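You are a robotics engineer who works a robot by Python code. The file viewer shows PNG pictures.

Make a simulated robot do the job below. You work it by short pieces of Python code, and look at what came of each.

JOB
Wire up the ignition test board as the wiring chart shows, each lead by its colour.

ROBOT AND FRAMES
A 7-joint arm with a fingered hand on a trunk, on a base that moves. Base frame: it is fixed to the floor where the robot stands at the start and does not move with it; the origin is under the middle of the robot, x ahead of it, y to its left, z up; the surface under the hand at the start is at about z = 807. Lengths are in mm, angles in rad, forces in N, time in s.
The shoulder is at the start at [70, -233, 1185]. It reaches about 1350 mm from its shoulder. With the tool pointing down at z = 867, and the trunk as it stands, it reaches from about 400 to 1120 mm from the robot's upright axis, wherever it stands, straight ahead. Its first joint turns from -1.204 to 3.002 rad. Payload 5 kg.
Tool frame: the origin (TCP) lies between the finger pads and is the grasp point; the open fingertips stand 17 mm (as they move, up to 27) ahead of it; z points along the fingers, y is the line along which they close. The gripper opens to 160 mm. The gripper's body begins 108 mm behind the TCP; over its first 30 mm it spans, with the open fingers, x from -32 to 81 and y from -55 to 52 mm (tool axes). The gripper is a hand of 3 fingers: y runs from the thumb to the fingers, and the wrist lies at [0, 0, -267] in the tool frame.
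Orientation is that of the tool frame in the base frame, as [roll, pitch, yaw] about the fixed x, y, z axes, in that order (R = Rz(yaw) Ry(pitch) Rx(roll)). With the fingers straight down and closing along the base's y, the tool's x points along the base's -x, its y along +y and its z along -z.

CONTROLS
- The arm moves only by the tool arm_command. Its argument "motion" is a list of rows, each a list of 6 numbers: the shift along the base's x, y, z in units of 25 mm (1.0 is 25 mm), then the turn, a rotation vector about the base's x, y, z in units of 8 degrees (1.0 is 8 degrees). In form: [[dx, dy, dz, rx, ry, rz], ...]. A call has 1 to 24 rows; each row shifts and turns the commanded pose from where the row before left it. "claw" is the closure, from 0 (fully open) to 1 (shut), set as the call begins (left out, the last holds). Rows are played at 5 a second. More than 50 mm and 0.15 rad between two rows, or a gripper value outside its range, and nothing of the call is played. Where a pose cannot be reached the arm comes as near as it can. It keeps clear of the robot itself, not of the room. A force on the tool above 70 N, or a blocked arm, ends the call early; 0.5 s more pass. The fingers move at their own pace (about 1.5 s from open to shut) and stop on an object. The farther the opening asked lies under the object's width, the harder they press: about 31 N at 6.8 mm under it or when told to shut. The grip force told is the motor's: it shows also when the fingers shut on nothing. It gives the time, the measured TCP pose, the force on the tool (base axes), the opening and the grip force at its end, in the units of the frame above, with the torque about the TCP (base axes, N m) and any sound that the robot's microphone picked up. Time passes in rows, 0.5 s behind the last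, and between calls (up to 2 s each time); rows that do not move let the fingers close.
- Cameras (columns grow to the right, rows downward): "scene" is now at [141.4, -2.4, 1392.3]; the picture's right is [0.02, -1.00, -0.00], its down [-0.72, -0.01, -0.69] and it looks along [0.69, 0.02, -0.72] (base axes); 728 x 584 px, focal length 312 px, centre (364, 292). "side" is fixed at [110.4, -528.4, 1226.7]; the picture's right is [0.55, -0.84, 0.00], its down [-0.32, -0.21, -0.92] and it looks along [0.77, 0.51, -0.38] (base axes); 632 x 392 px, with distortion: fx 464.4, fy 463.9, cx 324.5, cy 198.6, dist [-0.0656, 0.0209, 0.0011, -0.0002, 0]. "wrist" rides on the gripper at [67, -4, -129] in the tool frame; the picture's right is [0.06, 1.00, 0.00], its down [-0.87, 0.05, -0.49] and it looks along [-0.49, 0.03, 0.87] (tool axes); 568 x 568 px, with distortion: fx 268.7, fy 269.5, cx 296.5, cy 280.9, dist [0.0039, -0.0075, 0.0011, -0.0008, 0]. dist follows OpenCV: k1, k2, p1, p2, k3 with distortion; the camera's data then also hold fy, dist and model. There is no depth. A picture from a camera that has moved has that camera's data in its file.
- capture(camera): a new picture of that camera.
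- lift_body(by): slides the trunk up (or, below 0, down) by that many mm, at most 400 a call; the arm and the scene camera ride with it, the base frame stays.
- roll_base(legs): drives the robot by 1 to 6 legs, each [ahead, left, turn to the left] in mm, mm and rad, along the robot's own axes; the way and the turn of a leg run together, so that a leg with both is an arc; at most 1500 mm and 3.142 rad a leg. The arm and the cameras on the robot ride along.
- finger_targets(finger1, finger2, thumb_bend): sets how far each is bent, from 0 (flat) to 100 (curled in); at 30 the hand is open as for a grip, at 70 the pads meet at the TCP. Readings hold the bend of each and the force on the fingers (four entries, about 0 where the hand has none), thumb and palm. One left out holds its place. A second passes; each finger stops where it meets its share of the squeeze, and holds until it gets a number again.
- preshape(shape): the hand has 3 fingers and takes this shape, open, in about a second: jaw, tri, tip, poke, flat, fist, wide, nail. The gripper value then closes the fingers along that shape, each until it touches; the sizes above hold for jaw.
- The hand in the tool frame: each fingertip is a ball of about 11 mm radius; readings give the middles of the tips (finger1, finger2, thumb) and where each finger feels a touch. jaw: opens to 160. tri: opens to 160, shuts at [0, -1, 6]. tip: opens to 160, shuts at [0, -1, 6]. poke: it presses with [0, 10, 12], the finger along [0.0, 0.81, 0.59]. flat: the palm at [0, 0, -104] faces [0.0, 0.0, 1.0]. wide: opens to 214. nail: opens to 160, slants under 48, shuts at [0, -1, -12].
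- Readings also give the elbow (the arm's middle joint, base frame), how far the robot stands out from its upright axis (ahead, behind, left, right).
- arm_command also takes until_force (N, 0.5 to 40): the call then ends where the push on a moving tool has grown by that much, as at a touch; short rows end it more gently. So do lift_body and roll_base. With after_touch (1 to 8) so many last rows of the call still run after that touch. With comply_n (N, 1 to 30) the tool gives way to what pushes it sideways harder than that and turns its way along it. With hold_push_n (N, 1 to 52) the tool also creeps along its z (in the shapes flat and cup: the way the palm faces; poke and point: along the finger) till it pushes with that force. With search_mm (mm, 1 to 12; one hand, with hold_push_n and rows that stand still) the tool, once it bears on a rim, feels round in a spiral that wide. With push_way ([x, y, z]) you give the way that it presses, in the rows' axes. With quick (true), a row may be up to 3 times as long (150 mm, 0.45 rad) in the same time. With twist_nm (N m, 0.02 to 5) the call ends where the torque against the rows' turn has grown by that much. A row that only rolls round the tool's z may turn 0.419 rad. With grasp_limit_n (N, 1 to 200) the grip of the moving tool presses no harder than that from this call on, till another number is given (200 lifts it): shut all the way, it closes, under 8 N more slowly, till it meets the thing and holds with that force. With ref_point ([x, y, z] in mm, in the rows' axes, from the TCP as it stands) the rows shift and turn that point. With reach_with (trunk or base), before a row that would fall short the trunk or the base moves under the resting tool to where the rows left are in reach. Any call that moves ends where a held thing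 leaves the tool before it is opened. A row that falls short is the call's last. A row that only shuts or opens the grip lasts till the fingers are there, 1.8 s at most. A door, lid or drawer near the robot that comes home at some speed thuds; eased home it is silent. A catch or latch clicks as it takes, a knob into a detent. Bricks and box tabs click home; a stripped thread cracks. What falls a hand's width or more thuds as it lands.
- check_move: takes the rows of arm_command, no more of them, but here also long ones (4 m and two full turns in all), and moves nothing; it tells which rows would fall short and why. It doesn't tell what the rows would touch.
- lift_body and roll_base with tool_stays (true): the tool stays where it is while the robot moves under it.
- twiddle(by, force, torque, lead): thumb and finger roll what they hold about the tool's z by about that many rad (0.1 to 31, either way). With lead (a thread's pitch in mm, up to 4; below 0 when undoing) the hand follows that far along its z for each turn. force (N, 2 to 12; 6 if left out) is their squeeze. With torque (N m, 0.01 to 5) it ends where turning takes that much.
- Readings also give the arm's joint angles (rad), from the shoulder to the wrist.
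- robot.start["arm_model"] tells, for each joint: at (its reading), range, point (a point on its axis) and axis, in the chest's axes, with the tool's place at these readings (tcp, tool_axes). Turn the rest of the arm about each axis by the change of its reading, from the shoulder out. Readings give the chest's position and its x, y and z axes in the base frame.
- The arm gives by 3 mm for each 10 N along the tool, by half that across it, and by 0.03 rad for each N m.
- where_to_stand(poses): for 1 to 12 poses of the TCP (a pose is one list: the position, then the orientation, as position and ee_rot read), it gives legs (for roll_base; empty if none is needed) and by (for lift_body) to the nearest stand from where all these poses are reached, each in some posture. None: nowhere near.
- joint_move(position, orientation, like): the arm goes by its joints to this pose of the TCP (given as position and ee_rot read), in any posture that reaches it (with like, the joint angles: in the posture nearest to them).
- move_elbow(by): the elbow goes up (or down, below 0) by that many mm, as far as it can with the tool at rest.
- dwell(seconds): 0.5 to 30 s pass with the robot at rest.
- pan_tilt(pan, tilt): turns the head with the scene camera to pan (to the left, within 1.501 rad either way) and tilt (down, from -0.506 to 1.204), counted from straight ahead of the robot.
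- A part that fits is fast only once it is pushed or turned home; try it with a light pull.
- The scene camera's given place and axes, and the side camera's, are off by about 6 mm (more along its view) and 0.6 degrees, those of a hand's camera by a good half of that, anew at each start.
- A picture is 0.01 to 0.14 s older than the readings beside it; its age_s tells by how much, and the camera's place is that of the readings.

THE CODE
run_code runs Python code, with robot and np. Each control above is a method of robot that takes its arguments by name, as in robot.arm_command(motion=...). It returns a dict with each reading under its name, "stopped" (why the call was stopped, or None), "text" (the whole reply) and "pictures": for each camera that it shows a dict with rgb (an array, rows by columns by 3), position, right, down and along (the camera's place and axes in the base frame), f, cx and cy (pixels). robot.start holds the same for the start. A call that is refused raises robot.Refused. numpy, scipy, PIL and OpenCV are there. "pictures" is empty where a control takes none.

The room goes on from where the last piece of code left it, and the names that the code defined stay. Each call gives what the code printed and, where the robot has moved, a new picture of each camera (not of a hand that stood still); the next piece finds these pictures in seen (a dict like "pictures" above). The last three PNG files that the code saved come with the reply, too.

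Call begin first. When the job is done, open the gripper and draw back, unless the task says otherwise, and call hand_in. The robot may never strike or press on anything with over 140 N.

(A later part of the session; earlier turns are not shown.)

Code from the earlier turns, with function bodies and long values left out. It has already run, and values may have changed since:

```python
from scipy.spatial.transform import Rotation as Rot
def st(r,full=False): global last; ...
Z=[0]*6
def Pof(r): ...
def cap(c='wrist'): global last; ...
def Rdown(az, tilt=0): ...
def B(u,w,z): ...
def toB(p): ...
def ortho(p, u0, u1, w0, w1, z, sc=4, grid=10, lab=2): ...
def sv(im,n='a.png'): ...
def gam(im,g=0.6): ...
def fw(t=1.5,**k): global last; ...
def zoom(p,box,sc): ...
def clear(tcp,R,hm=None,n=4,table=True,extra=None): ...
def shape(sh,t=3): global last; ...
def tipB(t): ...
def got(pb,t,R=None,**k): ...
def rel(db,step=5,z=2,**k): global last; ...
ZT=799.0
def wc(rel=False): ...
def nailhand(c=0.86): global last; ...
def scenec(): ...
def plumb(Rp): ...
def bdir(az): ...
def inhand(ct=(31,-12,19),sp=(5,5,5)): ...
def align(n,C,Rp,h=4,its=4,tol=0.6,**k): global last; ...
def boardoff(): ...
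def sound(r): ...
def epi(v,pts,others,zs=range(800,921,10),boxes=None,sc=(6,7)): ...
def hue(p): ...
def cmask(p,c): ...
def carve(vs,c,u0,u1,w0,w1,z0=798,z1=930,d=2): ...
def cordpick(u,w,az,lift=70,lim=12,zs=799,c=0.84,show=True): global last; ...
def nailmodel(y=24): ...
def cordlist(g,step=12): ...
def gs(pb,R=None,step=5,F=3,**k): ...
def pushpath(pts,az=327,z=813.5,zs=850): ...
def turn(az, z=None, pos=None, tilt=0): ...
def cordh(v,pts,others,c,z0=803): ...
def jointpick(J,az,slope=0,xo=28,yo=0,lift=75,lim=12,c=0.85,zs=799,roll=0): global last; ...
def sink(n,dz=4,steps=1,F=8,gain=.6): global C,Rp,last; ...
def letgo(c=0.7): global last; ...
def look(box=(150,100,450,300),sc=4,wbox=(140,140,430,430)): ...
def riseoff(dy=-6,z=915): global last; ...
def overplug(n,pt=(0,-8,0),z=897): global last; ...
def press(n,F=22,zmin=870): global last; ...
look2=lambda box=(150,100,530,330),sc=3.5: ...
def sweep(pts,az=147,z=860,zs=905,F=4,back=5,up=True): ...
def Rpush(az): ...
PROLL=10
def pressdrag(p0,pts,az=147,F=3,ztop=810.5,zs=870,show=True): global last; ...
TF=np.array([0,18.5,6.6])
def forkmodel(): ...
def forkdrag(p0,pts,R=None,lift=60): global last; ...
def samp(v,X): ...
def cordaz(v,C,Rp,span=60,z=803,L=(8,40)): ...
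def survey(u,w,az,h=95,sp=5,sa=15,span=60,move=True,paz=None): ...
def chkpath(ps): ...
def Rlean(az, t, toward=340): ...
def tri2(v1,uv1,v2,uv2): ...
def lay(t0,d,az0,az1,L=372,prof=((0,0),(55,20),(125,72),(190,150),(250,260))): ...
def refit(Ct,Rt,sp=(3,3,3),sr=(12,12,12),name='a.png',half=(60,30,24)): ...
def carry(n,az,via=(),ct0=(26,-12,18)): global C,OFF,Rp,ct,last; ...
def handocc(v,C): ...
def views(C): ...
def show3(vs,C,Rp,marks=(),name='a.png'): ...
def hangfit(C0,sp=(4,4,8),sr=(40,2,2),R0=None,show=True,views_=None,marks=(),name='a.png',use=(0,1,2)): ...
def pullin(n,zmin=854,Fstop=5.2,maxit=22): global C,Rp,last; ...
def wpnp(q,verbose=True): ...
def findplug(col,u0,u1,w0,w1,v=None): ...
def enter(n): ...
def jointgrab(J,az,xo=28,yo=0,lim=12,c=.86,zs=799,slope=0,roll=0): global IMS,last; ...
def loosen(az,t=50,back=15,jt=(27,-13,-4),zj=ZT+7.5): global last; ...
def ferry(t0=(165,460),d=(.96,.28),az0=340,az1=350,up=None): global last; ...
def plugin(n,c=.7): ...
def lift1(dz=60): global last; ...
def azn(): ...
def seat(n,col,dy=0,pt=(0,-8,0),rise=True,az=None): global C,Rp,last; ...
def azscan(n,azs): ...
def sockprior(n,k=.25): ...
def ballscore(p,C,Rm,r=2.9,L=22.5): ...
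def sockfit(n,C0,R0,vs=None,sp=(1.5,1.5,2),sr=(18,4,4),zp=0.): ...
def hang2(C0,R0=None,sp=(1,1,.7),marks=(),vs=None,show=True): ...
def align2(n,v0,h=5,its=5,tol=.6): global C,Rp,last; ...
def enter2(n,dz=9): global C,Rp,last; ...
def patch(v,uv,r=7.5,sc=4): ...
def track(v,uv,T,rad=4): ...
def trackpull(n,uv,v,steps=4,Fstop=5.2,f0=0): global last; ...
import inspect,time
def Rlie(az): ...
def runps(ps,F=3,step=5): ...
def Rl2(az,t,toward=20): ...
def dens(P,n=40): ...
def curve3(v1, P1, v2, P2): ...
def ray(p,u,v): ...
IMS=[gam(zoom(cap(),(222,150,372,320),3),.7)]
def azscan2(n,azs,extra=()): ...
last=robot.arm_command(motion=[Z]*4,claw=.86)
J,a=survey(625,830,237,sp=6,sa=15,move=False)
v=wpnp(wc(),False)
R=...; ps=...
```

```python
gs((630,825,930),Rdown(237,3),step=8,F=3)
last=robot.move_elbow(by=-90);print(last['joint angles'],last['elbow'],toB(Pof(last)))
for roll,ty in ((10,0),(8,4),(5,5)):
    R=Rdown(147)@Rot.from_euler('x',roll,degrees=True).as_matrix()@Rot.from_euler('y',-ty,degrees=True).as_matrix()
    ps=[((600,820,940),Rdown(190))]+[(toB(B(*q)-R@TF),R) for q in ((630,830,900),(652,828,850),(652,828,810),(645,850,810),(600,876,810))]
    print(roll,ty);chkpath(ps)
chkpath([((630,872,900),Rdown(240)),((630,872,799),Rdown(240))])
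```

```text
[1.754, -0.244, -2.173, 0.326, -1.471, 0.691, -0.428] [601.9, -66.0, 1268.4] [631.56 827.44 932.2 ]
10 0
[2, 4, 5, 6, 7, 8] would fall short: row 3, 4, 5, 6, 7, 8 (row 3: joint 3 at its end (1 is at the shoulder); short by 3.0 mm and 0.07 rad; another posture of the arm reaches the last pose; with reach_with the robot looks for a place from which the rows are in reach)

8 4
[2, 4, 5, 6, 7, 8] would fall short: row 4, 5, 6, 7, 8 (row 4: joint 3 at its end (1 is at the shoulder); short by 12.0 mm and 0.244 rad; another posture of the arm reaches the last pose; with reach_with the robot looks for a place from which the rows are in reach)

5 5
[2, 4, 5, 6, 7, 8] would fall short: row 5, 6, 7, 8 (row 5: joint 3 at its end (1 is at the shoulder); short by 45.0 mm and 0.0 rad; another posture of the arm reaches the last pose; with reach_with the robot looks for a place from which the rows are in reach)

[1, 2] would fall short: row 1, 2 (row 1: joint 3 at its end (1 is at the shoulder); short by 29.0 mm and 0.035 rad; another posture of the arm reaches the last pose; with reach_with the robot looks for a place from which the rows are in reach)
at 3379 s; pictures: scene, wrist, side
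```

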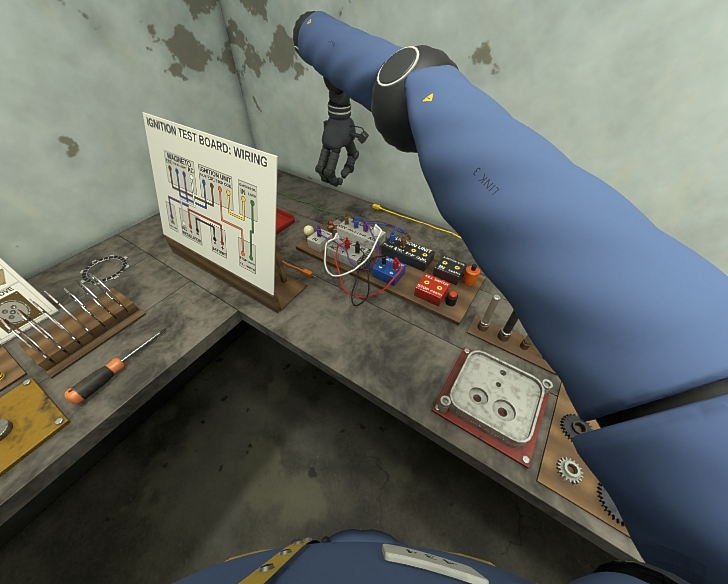

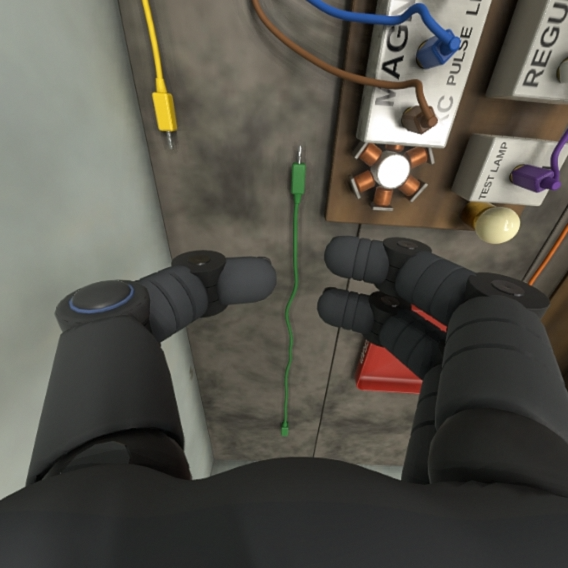

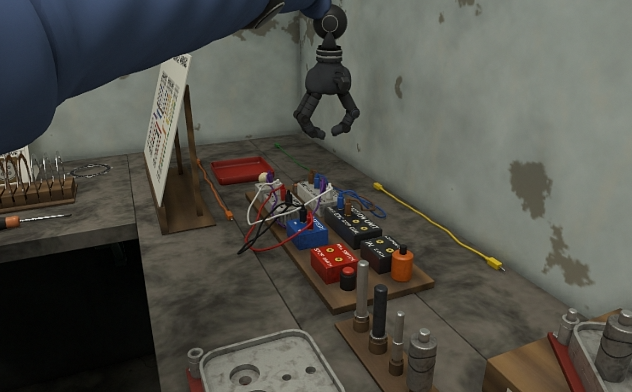

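```python
gs((560,800,960),Rdown(200),step=10,F=3);gs((560,800,960),Rdown(147,6),step=10,F=3)
last=robot.move_elbow(by=60);print(last['joint angles'],last['elbow'],toB(Pof(last)))
last=robot.arm_command(motion=[Z]*2,grasp_limit_n=200)
shape('jaw',3);fw(3,finger1=66,finger2=66,thumb_bend=30);print(last['fingertips'])
fw(2,thumb_bend=15);print(last['fingertips'])
fw(2,thumb_bend=0);print(last['fingertips'])
```

```text
[2.089, -0.061, -2.445, 1.138, -0.941, 0.724, 1.806] [569.7, -174.7, 1442.4] [560.33 798.6  959.3 ]
jaw [[16.1, 90.6, 7.0], [-15.6, 90.8, 6.2], [0.8, -92.0, 5.6]]
{'finger1': 66, 'finger2': 66, 'thumb_bend': 30} [[14.8, 19.2, 7.1], [-15.5, 18.4, 6.1], [-0.2, -92.9, 5.1]] [66.0, 66.0, 31.0] [0.0, 0.1, 0.1, 0.0, 0.1, 0.1] w 98.5 gf 0.1 F [0.1, -0.4, 0.2]
[[14.8, 19.2, 7.1], [-15.5, 18.4, 6.1], [-0.2, -92.9, 5.1]]
{'thumb_bend': 15} [[14.8, 19.2, 7.1], [-15.5, 18.4, 6.1], [0.4, -112.3, -6.0]] [66.0, 66.0, 21.0] [0.0, 0.0, 0.0, 0.0, 0.1, 0.1] w 117.3 gf 0.0 F [0.1, 0.1, -0.9]
[[14.8, 19.2, 7.1], [-15.5, 18.4, 6.1], [0.4, -112.3, -6.0]]
{'thumb_bend': 0} [[14.8, 19.2, 7.1], [-15.5, 18.4, 6.1], [1.0, -119.6, -11.9]] [66.0, 66.0, 23.0] [0.0, 0.0, 0.1, 0.1, 0.0, 0.1] w 125.9 gf 0.0 F [-0.8, -0.5, -0.1]
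[[14.8, 19.2, 7.1], [-15.5, 18.4, 6.1], [1.0, -119.6, -11.9]]
at 3405 s; pictures: scene, wrist, side
```

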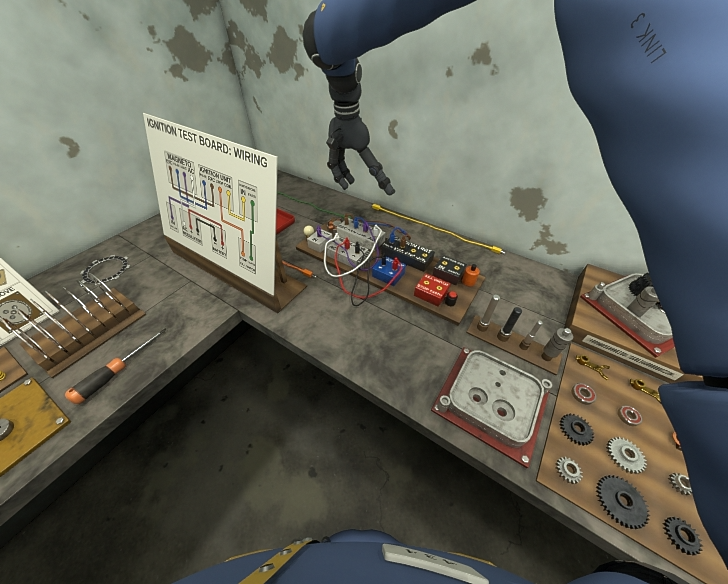

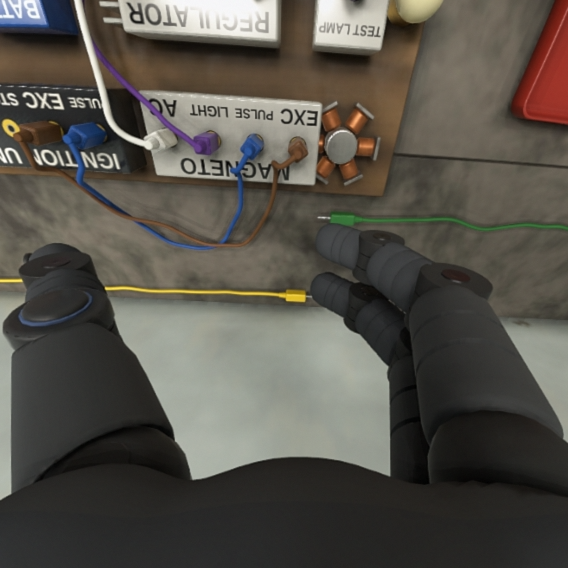

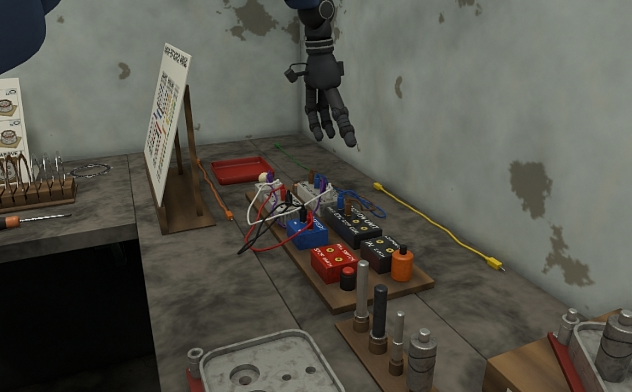

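```python
v=wpnp(wc(),False);sv(np.vstack([ortho(v,380,700,740,970,808,3),ortho(scenec(),380,700,740,970,808,3)]),'b.png')
R=Rdown(168,7)
path=((658,828),(650,845),(625,865),(590,876),(545,878))
for q in path:
    p=B(*q,812)-R@TF;print(q,'thumb',toB(p+R@np.array([0,-120,-12])),clear(p,R,forkmodel(),table=False,n=2))
chkpath([(toB(B(*q)-R@TF),R) for q in [(630,830,900),(658,828,850)]+[(*q,812) for q in path]])
```

```text
(658, 828) thumb [527.97 875.66 830.46] [(5.8, 'base', 'f1_0'), (22.7, 'rotor', 'f1_0')]
(650, 845) thumb [519.97 892.66 830.46] [(15.2, 'base', 'f1_0'), (32.0, 'rotor', 'f1_0')]
(625, 865) thumb [494.97 912.66 830.46] [(28.4, 'base', 'f1_0'), (37.4, 'rotor', 'f1_1')]
(590, 876) thumb [459.96 923.67 830.46] [(39.0, 'base', 'f1_1'), (43.2, 'wall', 'back0')]
(545, 878) thumb [414.96 925.67 830.46] [(40.9, 'base', 'f1_1'), (41.2, 'wall', 'back0')]
[1, 2, 3, 4, 5, 6, 7] every row is in reach
at 3405 s; pictures: scene, wrist, side, b.png
```

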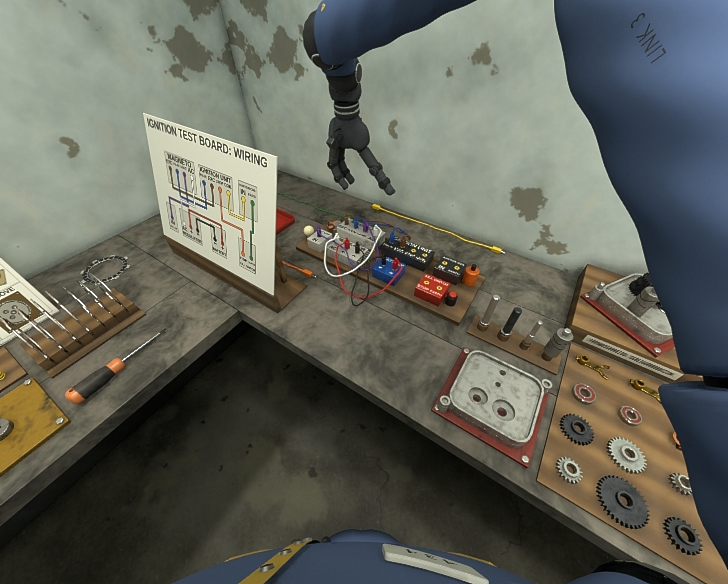

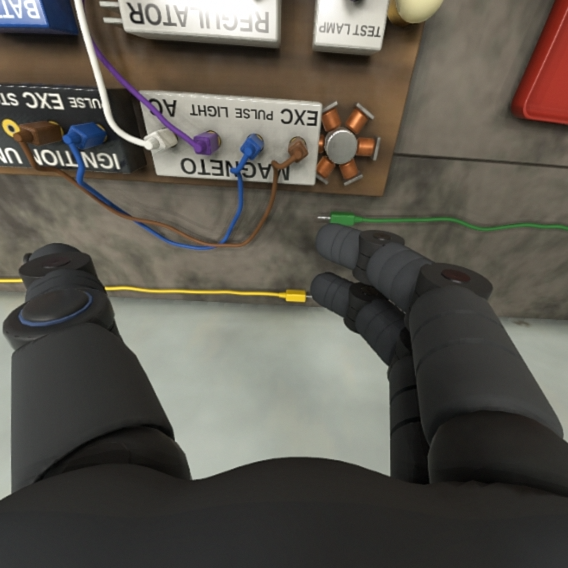

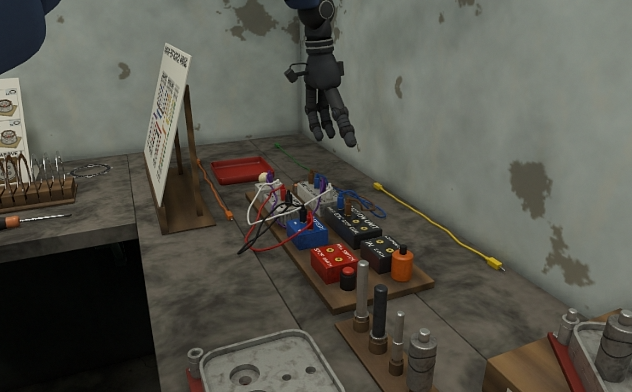

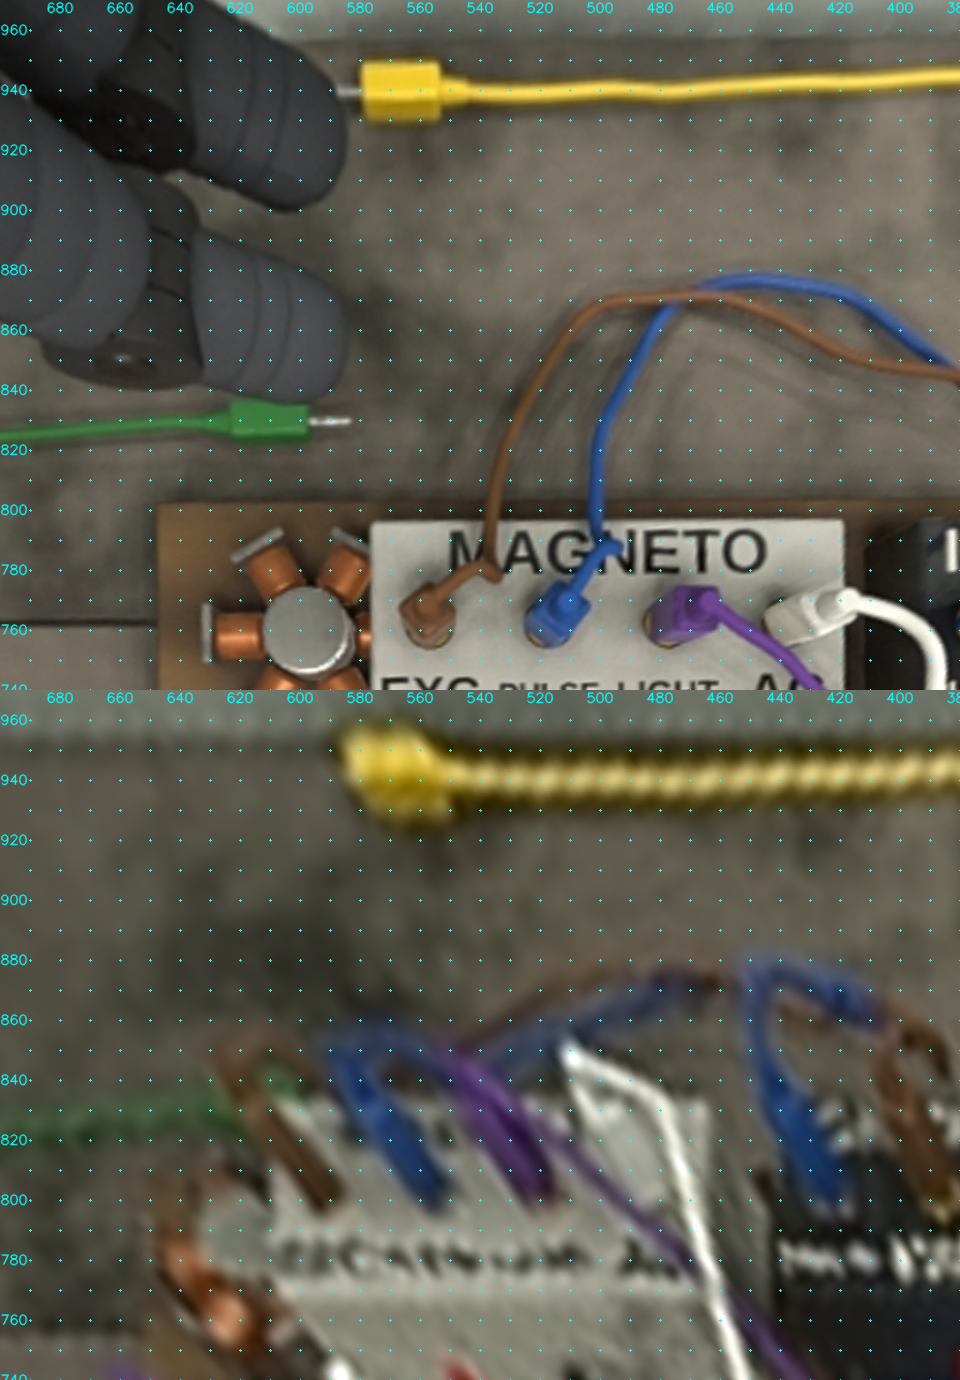

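```python
for u in (575,590,605):
    print(u);chkpath([((560,820,920),Rdown(200)),((u,872,860),Rdown(245)),((u,872,797),Rdown(245))])
R=Rdown(168,7)
got((640,830,890),TF,R,quiet=True,step=12);got((658,828,850),TF,R,quiet=True,step=8)
im=gam(zoom(cap(),(220,150,420,320),4),.7);sv(im,'a.png');print(tipB(TF))
```

```text
575
[2, 4, 5] every row is in reach

590
[2, 4, 5] every row is in reach

605
[2, 4, 5] would fall short: row 4, 5 (row 4: joint 3 at its end (1 is at the shoulder); short by 8.0 mm and 0.07 rad; another posture of the arm reaches the last pose; with reach_with the robot looks for a place from which the rows are in reach)

[657.1  829.61 849.14]
at 3411 s; pictures: scene, wrist, side, a.png
```

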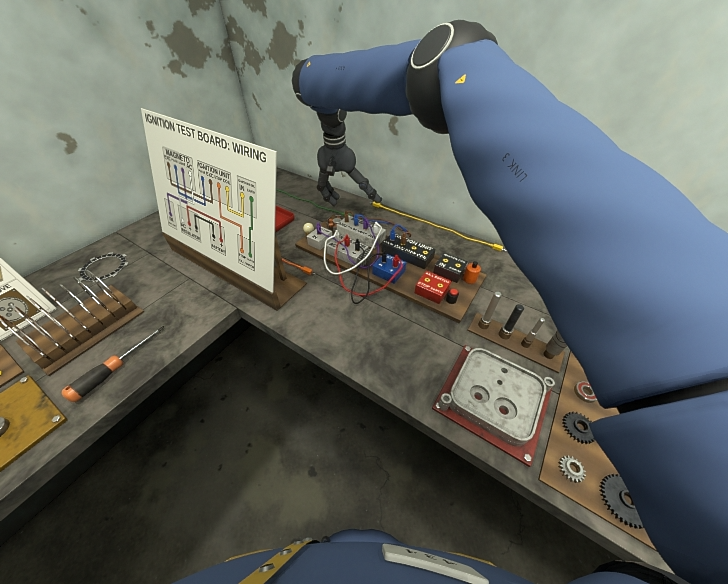

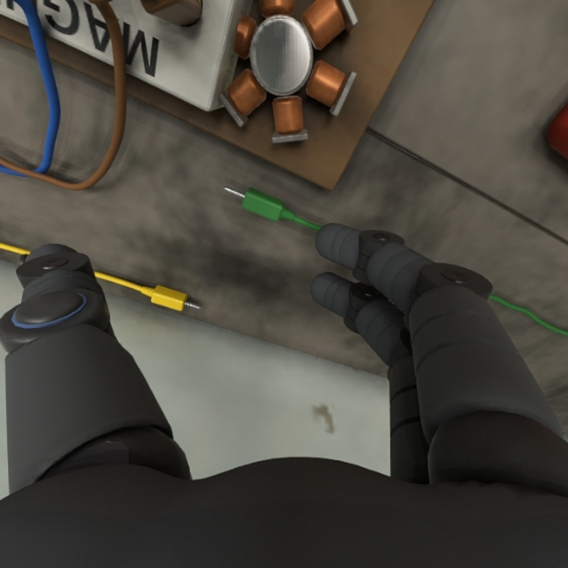

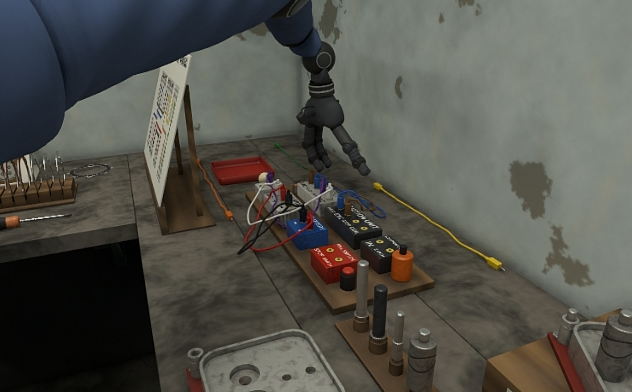

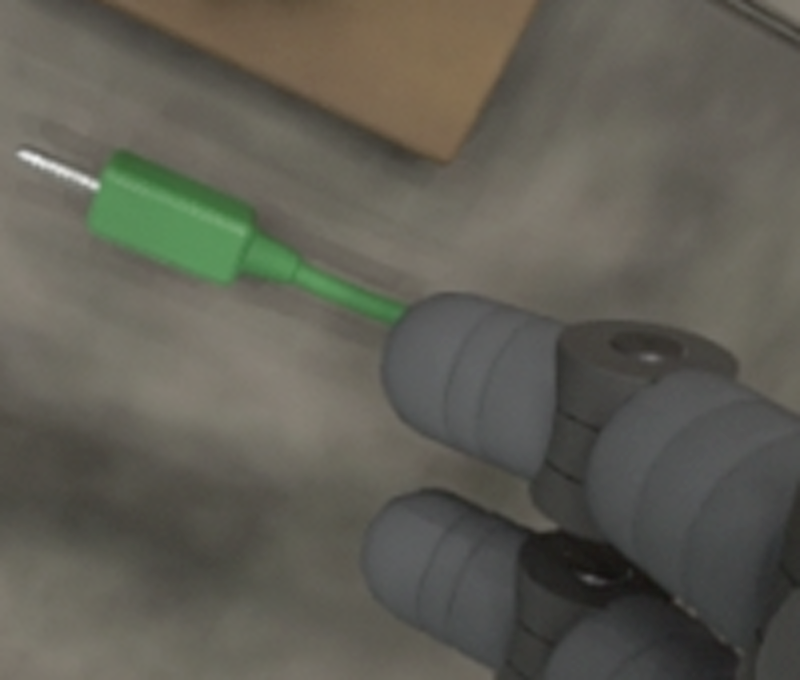

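```python
forkdrag((658,827.5),[(645,836),(628,850),(605,866),(580,874),(552,876)],R)
v=wpnp(wc(),False);sv(ortho(v,440,760,760,970,805,3),'a.png')
```

```text
[(5.4, 'base', 'f1_0'), (22.4, 'rotor', 'f1_0')]
[(38.8, 'base', 'f1_1'), (43.2, 'wall', 'back0')]
t 3416.5 pos [1048.6, 82.0, 821.4] rot [-3.141, 0.122, 2.932] F [0.3, 1.1, 0.6] T [0.0, 0.0, -0.01] w 126.5 gf 0.1 stop stopped in row 11: the force on the tool changed by as much as was asked; the commanded pose now lies on the row's line, as far along as the tool got
tip [658.22 828.05 815.64]
[642.07 837.11 816.78] [-0.27 -0.42  0.1 ] None
[626.36 849.47 815.78] [ 0.56 -0.6   0.8 ] None
[602.7  865.92 816.88] [ 0.47  0.17 -0.4 ] None
[578.74 874.58 816.54] [-0.22 -0.34 -0.1 ] None
[551.13 876.3  816.78] [ 0.87 -0.68  0.  ] None
no rings
at 3432 s; pictures: scene, wrist, side, b.png, a.png
```

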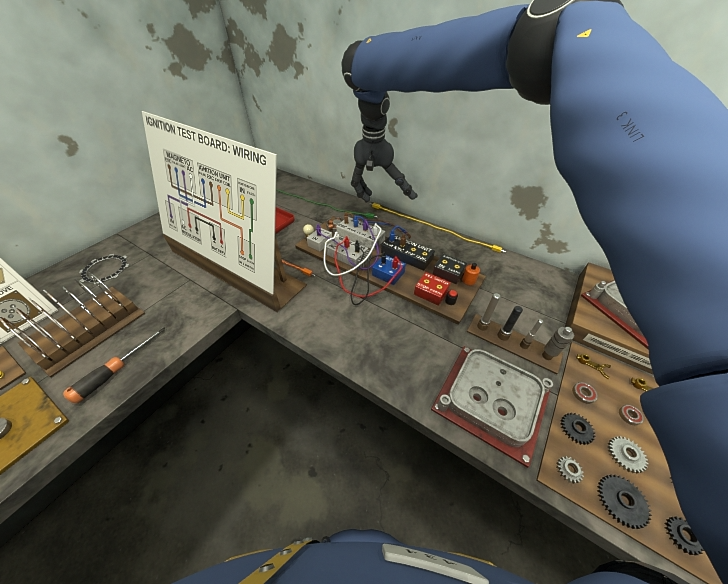

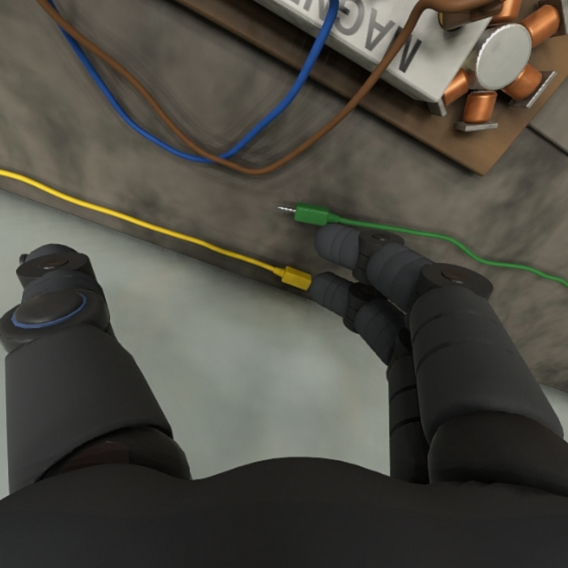

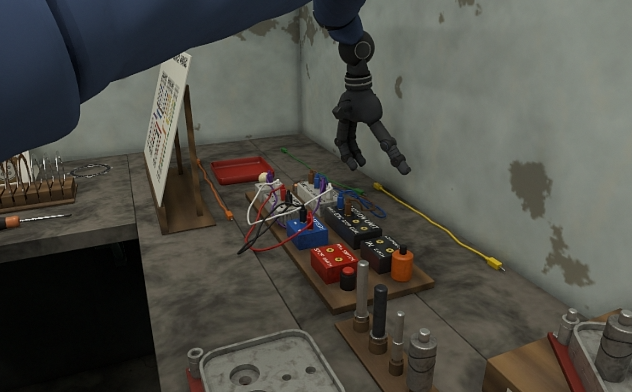

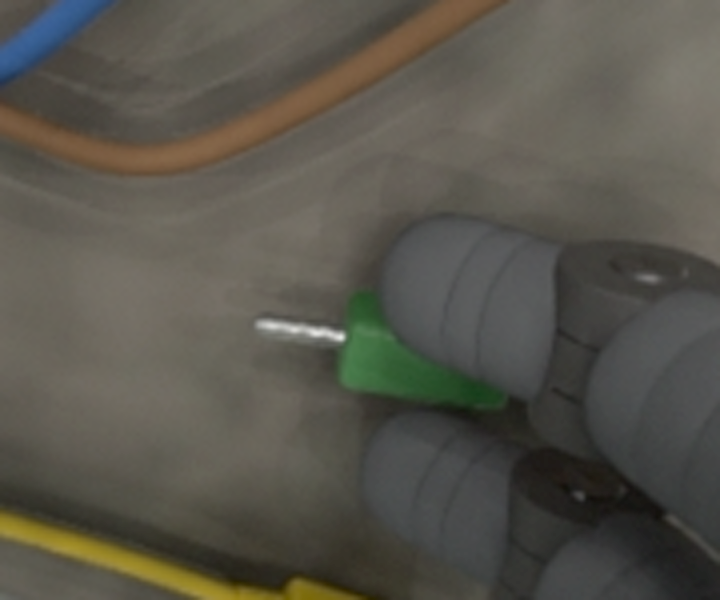

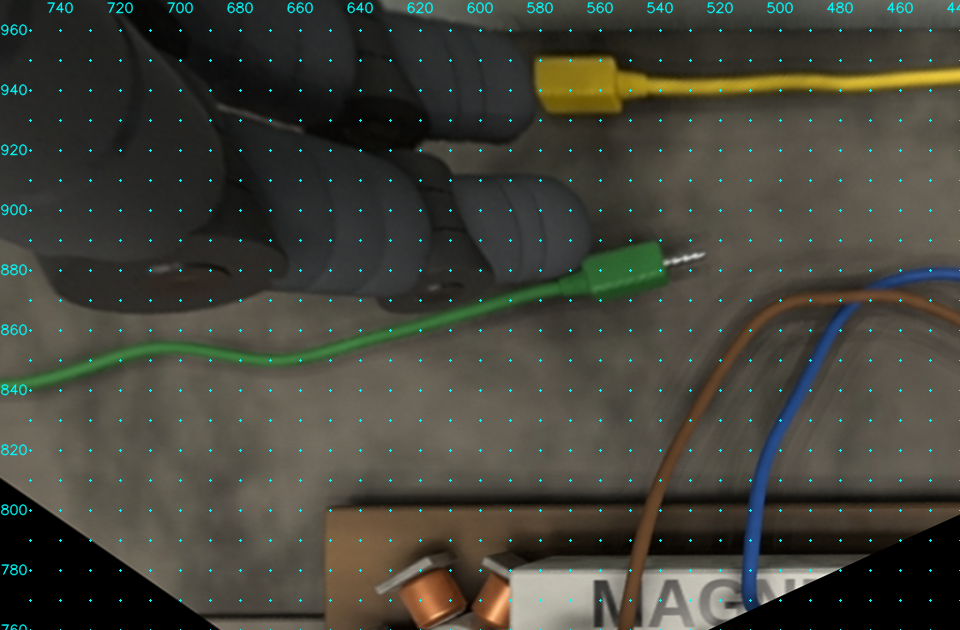

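```python
R=Rdown(163,4)
forkdrag((590,871),[(570,875),(548,878)],R)
rel((0,-30,25),step=8)
nailhand(.86)
gs((575,850,900),Rdown(205),step=8,F=3);gs((580,868,893),Rdown(248),step=8,F=3)
J,a=survey(535,882,248,sp=8,sa=15,move=False)
for az in (a-5,a,a+5):
    R=Rdown(az);p=B(J[0],J[1],804)-R@np.array([28,0,-5.]);print(round(az),toB(p),clear(p+[0,0,2],R,nailmodel(22),table=False,n=2))
chkpath([(toB(p)+[0,0,45],R),(toB(p),R)])
```

```text
[(36.0, 'base', 'f1_0'), (41.9, 'wall', 'back0')]
[(34.9, 'wall', 'back0'), (42.9, 'base', 'f1_0')]
t 3437.1 pos [1046.6, 1.3, 820.5] rot [-3.141, 0.069, 2.846] F [0.4, -0.1, 1.7] T [0.05, 0.01, -0.02] w 127.1 gf 0.9 stop stopped in row 12: the force on the tool changed by as much as was asked; the commanded pose now lies on the row's line, as far along as the tool got
tip [589.22 873.24 814.07]
[570.32 873.54 812.79] [-1.12  0.85 -0.2 ] None
[549.6  876.16 813.99] [-0.47 -0.53 -0.4 ] None
jaw [[15.6, 90.7, 7.1], [-14.6, 90.2, 6.0], [0.9, -92.3, 5.3]]
nail [[15.6, 90.7, 7.1], [-14.6, 90.2, 6.0], [0.9, -92.3, 5.3]]
C [534.26 879.48 805.67] az 242.3 pitch 0.3 roll 1.7 tip [507.87 881.93 805.51] [5.02, 5.02, 5.02]
J [556.66 877.4  805.8 ] cord az 245.1 score 53
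240 [584.68 876.   799.  ] [(7.5, 'wall', 'th1'), (12.4, 'base', 'f2_1')]
245 [584.44 873.56 799.  ] [(9.3, 'base', 'f2_1'), (10.5, 'wall', 'th1')]
250 [584.   871.16 799.  ] [(6.7, 'base', 'f2_1'), (10.4, 'rotor', 'f2_1')]
[1, 2] every row is in reach
at 3466 s; pictures: scene, wrist, side, b.png, a.png
```

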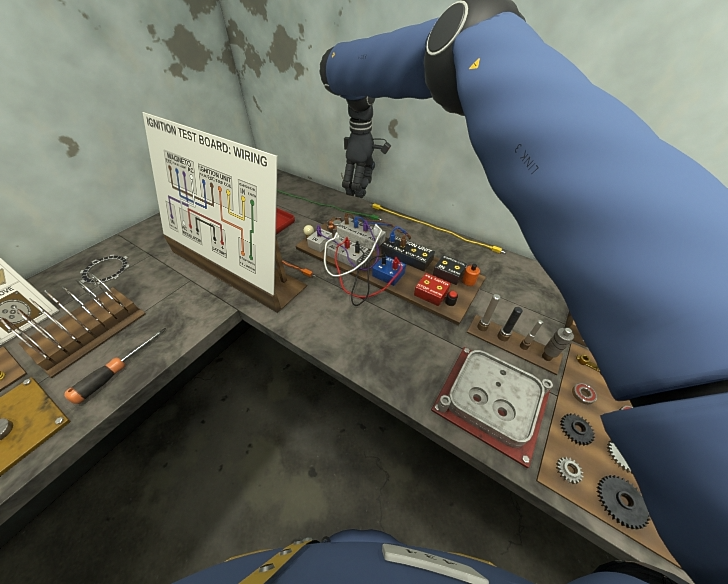

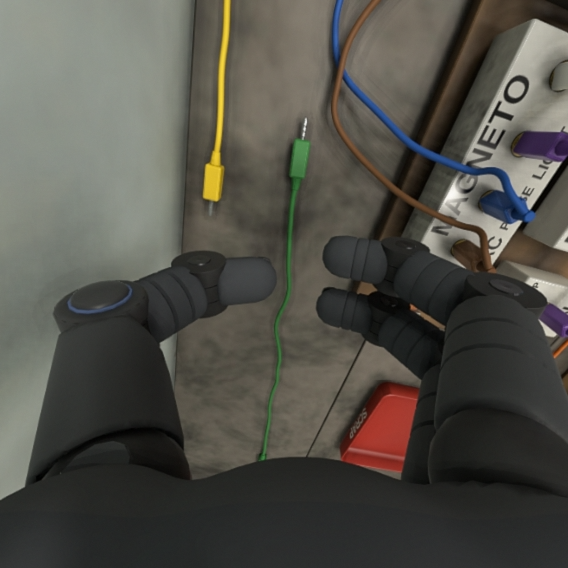

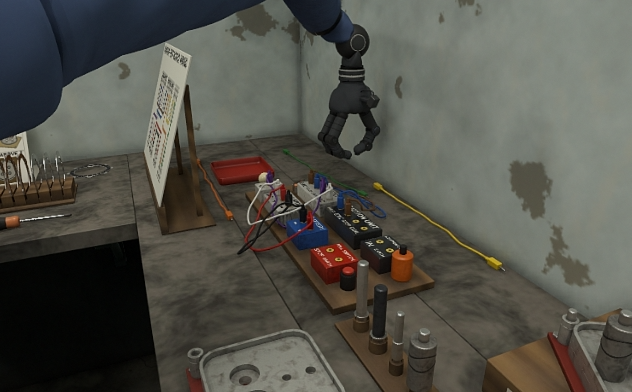

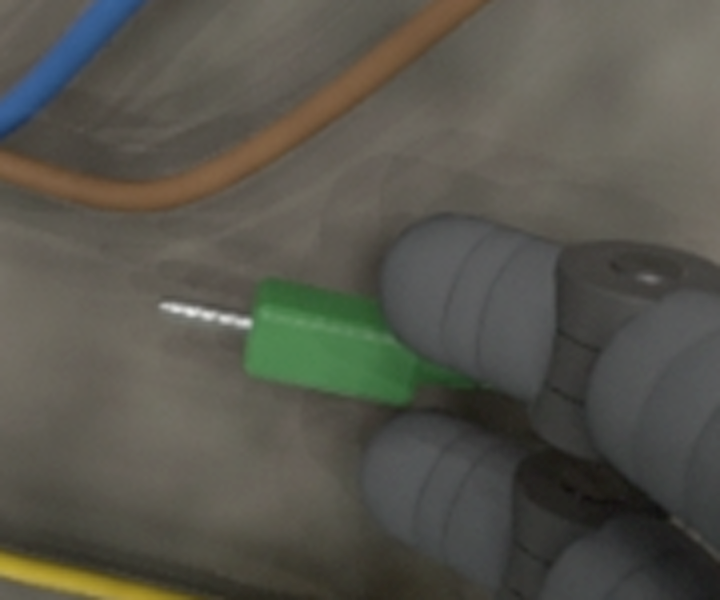

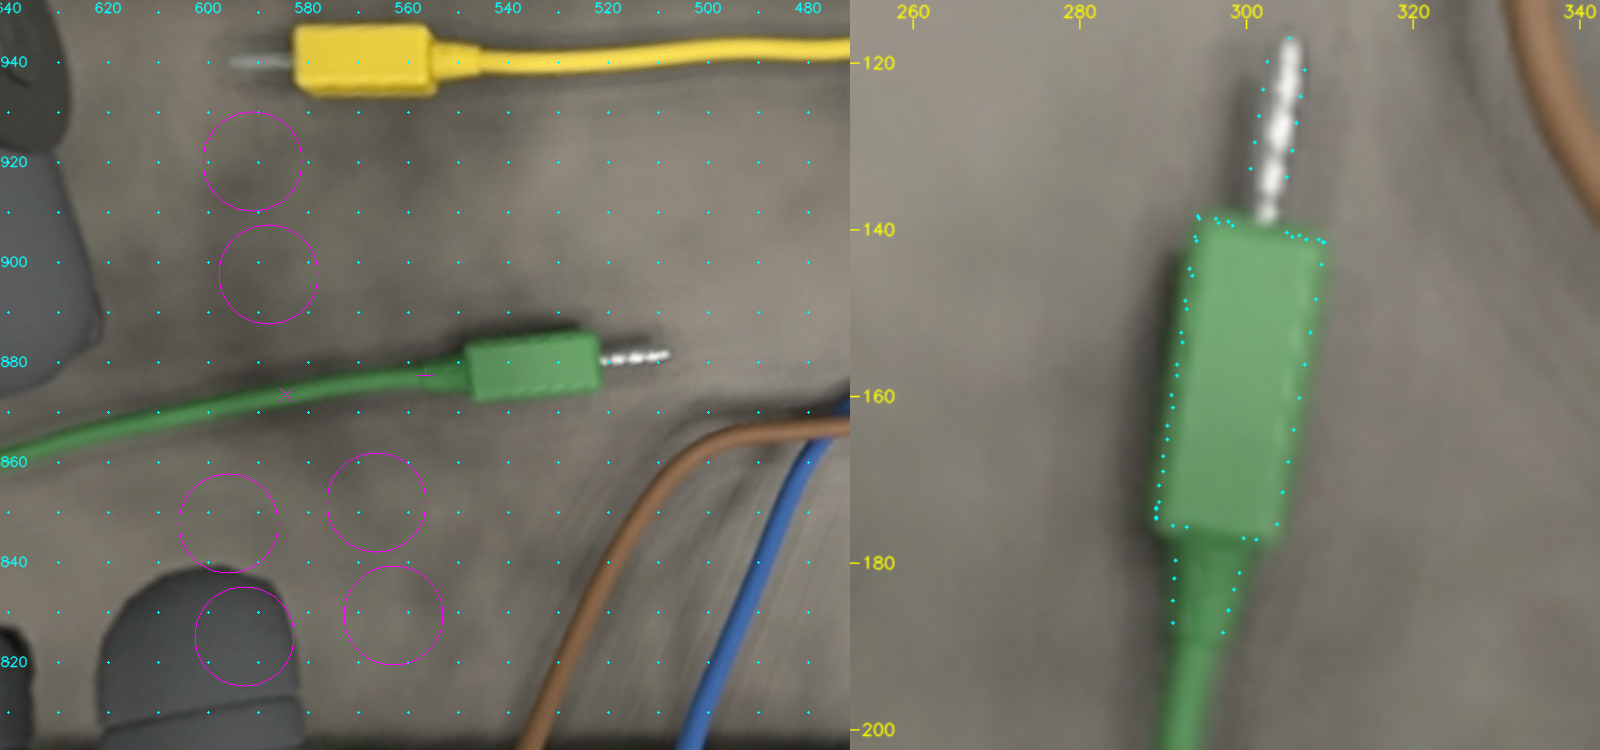

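```python
z=jointgrab(J,244,yo=0,c=.87);print(z);st(last)
jt=np.array([27,-13,-4.]);R0=Rdown(238);Jw=Pof(last)+R0@jt;Jw[2]=ZT+7.5;psL=[]
for k in range(1,6):
    R=Rdown(238,10*k);psL.append((toB(Jw-R0[:,0]*125*k/5-R@jt),R));p=B(*psL[-1][0]);print(psL[-1][0],'cam',toB(p+R@np.array([67,-4,-129])),clear(p,R,nailmodel(7),n=3))
print(chkpath(psL))
```

```text
[(10.2, 'wall', 'th1'), (10.4, 'base', 'f2_1'), (13.8, 'rotor', 'f2_1')]
t 3476.8 pos [1050.3, 14.0, 799.6] rot [-3.14, -0.005, -2.024] F [-0.5, -0.3, -0.3] T [-0.02, 0.01, -0.02] w 21.4 gf 0.2 stop stopped in row 16: the force on the tool changed by as much as was asked; the commanded pose now lies on the row's line, as far along as the tool got
[0.5, 0.6, 0.0, 0.0, 2.0, 0.1] [[15.1, 6.3, -11.1], [-14.8, 4.6, -11.5], [-0.3, -10.7, -12.9]]
799.6
t 3479.9 pos [1050.9, 14.6, 799.1] rot [-3.139, -0.003, -2.024] F [-0.4, -0.1, 3.7] T [-0.02, -0.03, -0.04] w 0.2 gf 12.3 stop None
[610.26 872.77 807.25] cam [522.03 878.44 922.66] [(6.5, 'table', 'f1_0'), (14.0, 'wall', 'th1'), (21.7, 'base', 'f1_1')]
[634.72 872.33 811.98] cam [527.79 878.34 910.28] [(8.2, 'table', 'f1_0'), (14.3, 'wall', 'th1'), (21.5, 'rotor', 'f1_1')]
[658.36 871.91 816.54] cam [535.99 878.19 894.75] [(9.4, 'table', 'f1_0'), (14.5, 'wall', 'th1'), (20.7, 'rotor', 'f1_1')]
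[681.23 871.5  820.79] cam [547.14 877.99 876.54] [(10.2, 'table', 'f1_0'), (14.8, 'wall', 'th1'), (20.5, 'rotor', 'f1_1')]
[703.39 871.11 824.61] cam [561.66 877.73 856.21] [(10.5, 'table', 'f1_0'), (15.1, 'wall', 'th1'), (22.4, 'base', 'f1_2')]
[1, 2, 3, 4, 5] every row is in reach

True
at 3480 s; pictures: scene, wrist, side, b.png
```

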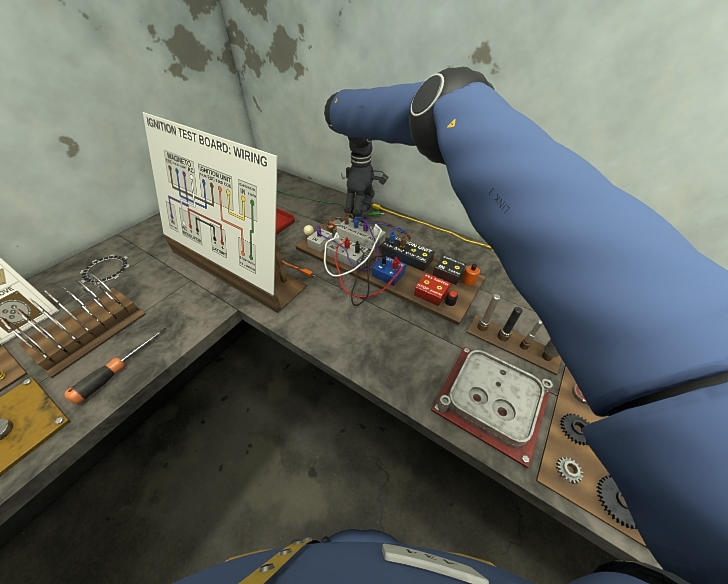

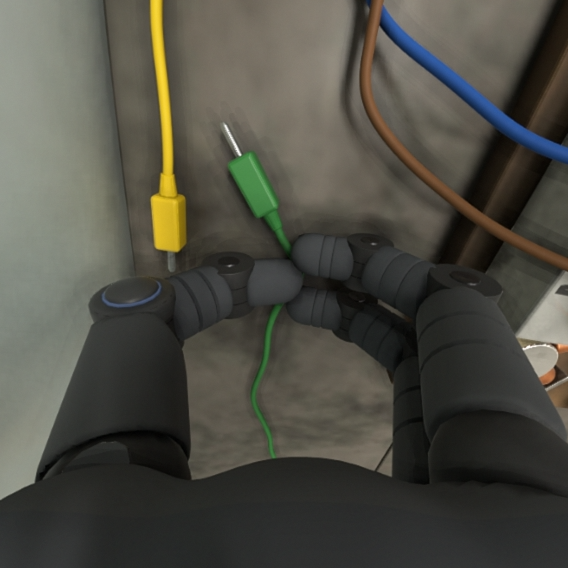

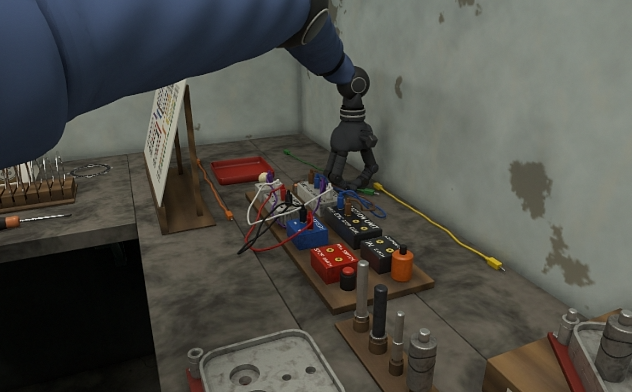

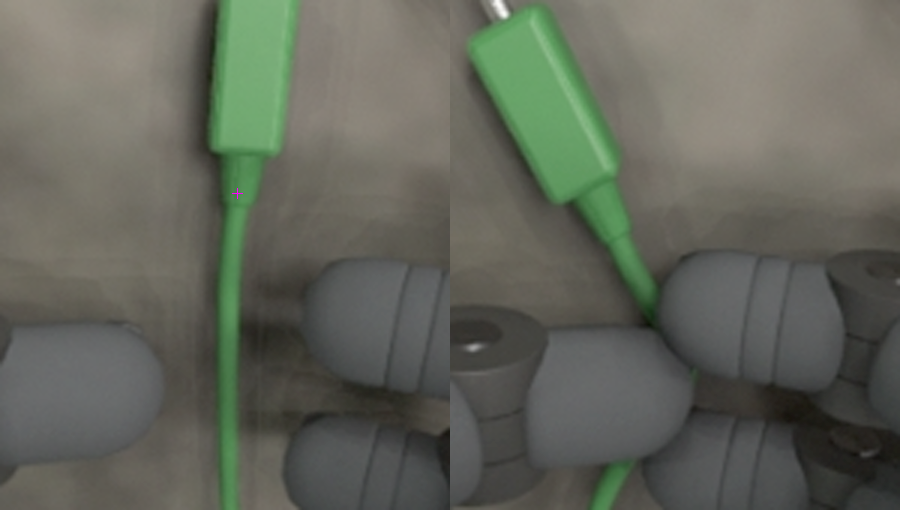

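```python
rel((0,0,4),step=2)
ok=runps(psL,F=4,step=4);last=robot.dwell(seconds=.5);IMS.append(gam(zoom(cap(),(222,150,372,320),3),.7))
ok=ok and runps([((690,870,870),Rdown(238,48)),((610,866,920),Rdown(237,12))]);last=robot.arm_command(motion=[Z]*6,claw=1.0,grasp_limit_n=20)
IMS.append(gam(zoom(cap(),(222,150,372,320),3),.7));sv(np.hstack(IMS[-3:]),'b.png')
psA=[((610,862,1030),Rdown(237,17)),((610,858,1130),Rdown(237,24)),((580,852,1210),Rdown(237,26)),((450,838,1290),Rdown(237,25)),((250,838,1292),Rlean(215,17,20)),((60,848,1260),Rlean(197,14,0)),((12,850,1195),Rlean(195,10,0))]
psB=[((12,850,1171),Rlean(195,9,0)),((67,850,1151),Rlean(195,8,0)),((137,850,1099),Rlean(195,6,0)),((202,848,1021),Rlean(197,3,0)),((255,835,945),Rdown(200))]
print(ok,chkpath(psA+psB))
```

```text
[1, 2, 3, 4, 5] every row is in reach

[1, 3] every row is in reach

[1, 2, 3, 5, 7, 9, 10, 11, 12, 13, 14, 15] every row is in reach

True True
at 3502 s; pictures: scene, wrist, side, b.png
```

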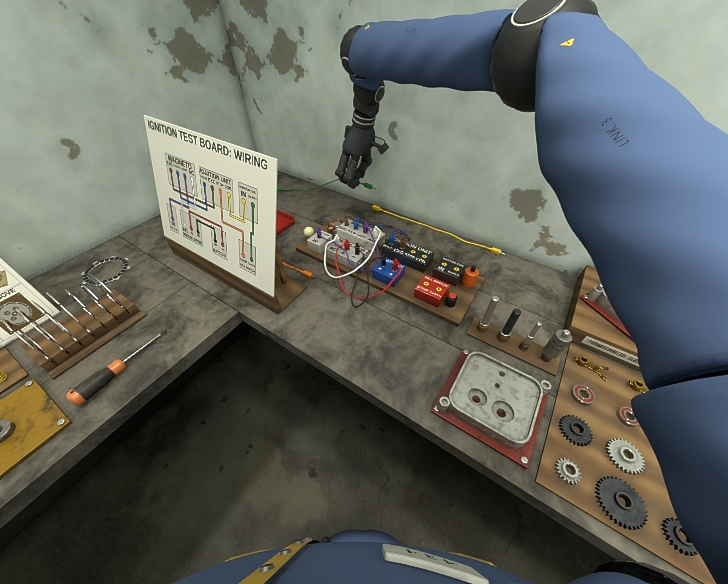

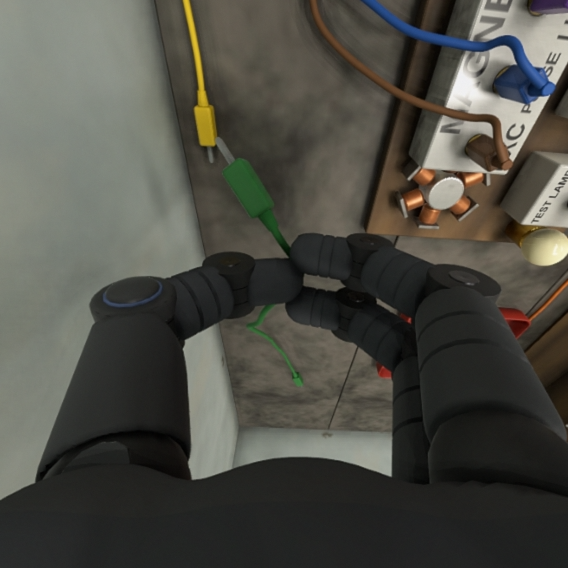

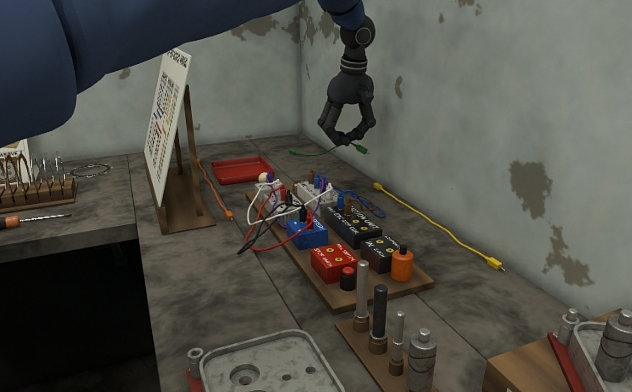

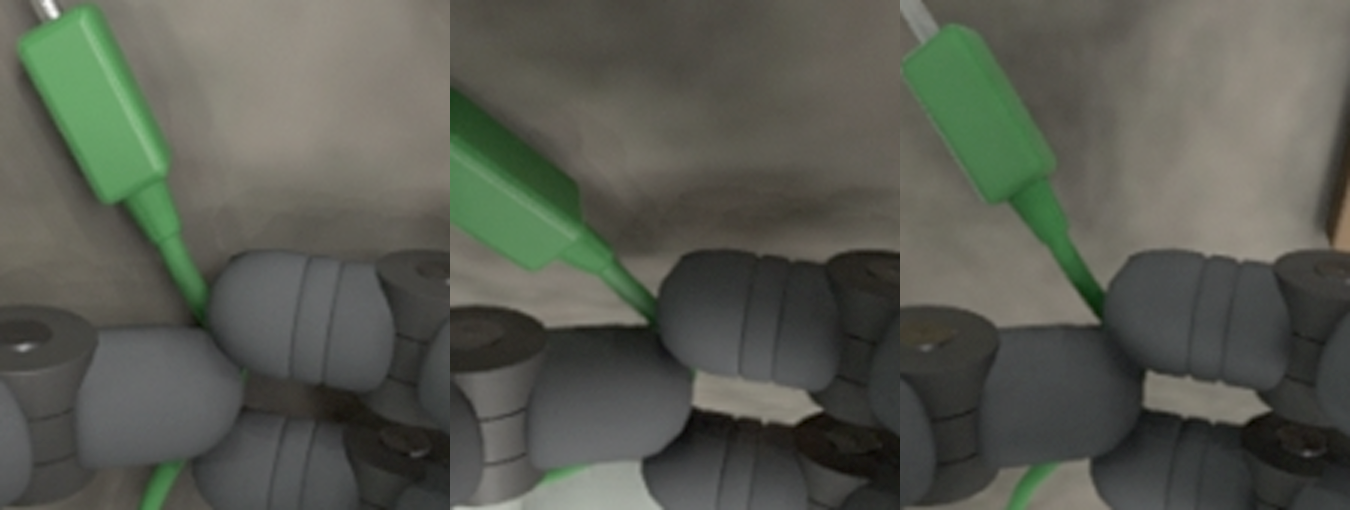

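```python
def lpose(Jb,az,t,zj):
    R=Rdown(az,t);return (toB(B(Jb[0],Jb[1],zj)-R@jt),R)
ps=[((620,868,890),Rdown(238,20)),lpose((630,884),238,30,ZT+32),lpose((655,884),238,42,ZT+22),lpose((675,884),238,52,ZT+12),lpose((680,884),238,55,ZT+4)]
for p,R in ps: print(p,clear(B(*p),R,nailmodel(7),n=3))
ok=runps(ps,F=4,step=3);last=robot.dwell(seconds=.5);st(last);print(toB(Pof(last)));IMS=[gam(zoom(cap(),(222,150,372,320),3),.7)]
ok=runps([((690,870,872),Rdown(238,52))],step=4);last=robot.dwell(seconds=1)
IMS.append(gam(zoom(cap(),(222,150,372,320),3),.7));sv(np.hstack(IMS[-3:]),'b.png')
```

```text
(620, 868, 890) [(18.6, 'wall', 'th1'), (64.0, 'plug_mE', 'f1_2'), (65.2, 'mag', 'f1_0')]
[655.22 870.64 841.04] [(15.8, 'wall', 'th1'), (33.5, 'rotor', 'f1_1'), (33.9, 'table', 'f1_0')]
[677.58 870.69 836.09] [(15.6, 'wall', 'th1'), (24.8, 'table', 'f1_0'), (25.8, 'rotor', 'f1_1')]
[694.61 870.74 829.81] [(15.1, 'table', 'f1_0'), (15.4, 'wall', 'th1'), (22.3, 'base', 'f1_2')]
[698.6  870.76 822.82] [(7.0, 'table', 'f1_0'), (15.4, 'base', 'f1_1'), (15.4, 'wall', 'th1')]
[1, 2, 3, 4, 5] every row is in reach

t 3516.0 pos [1111.5, 111.9, 822.7] rot [3.137, 0.96, -2.139] F [0.7, 0.3, 0.0] T [-0.01, -0.01, 0.03] w 0.2 gf 20.1 stop None
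[699.6  871.01 822.7 ]
[1] every row is in reach
at 3520 s; pictures: scene, wrist, side, b.png
```

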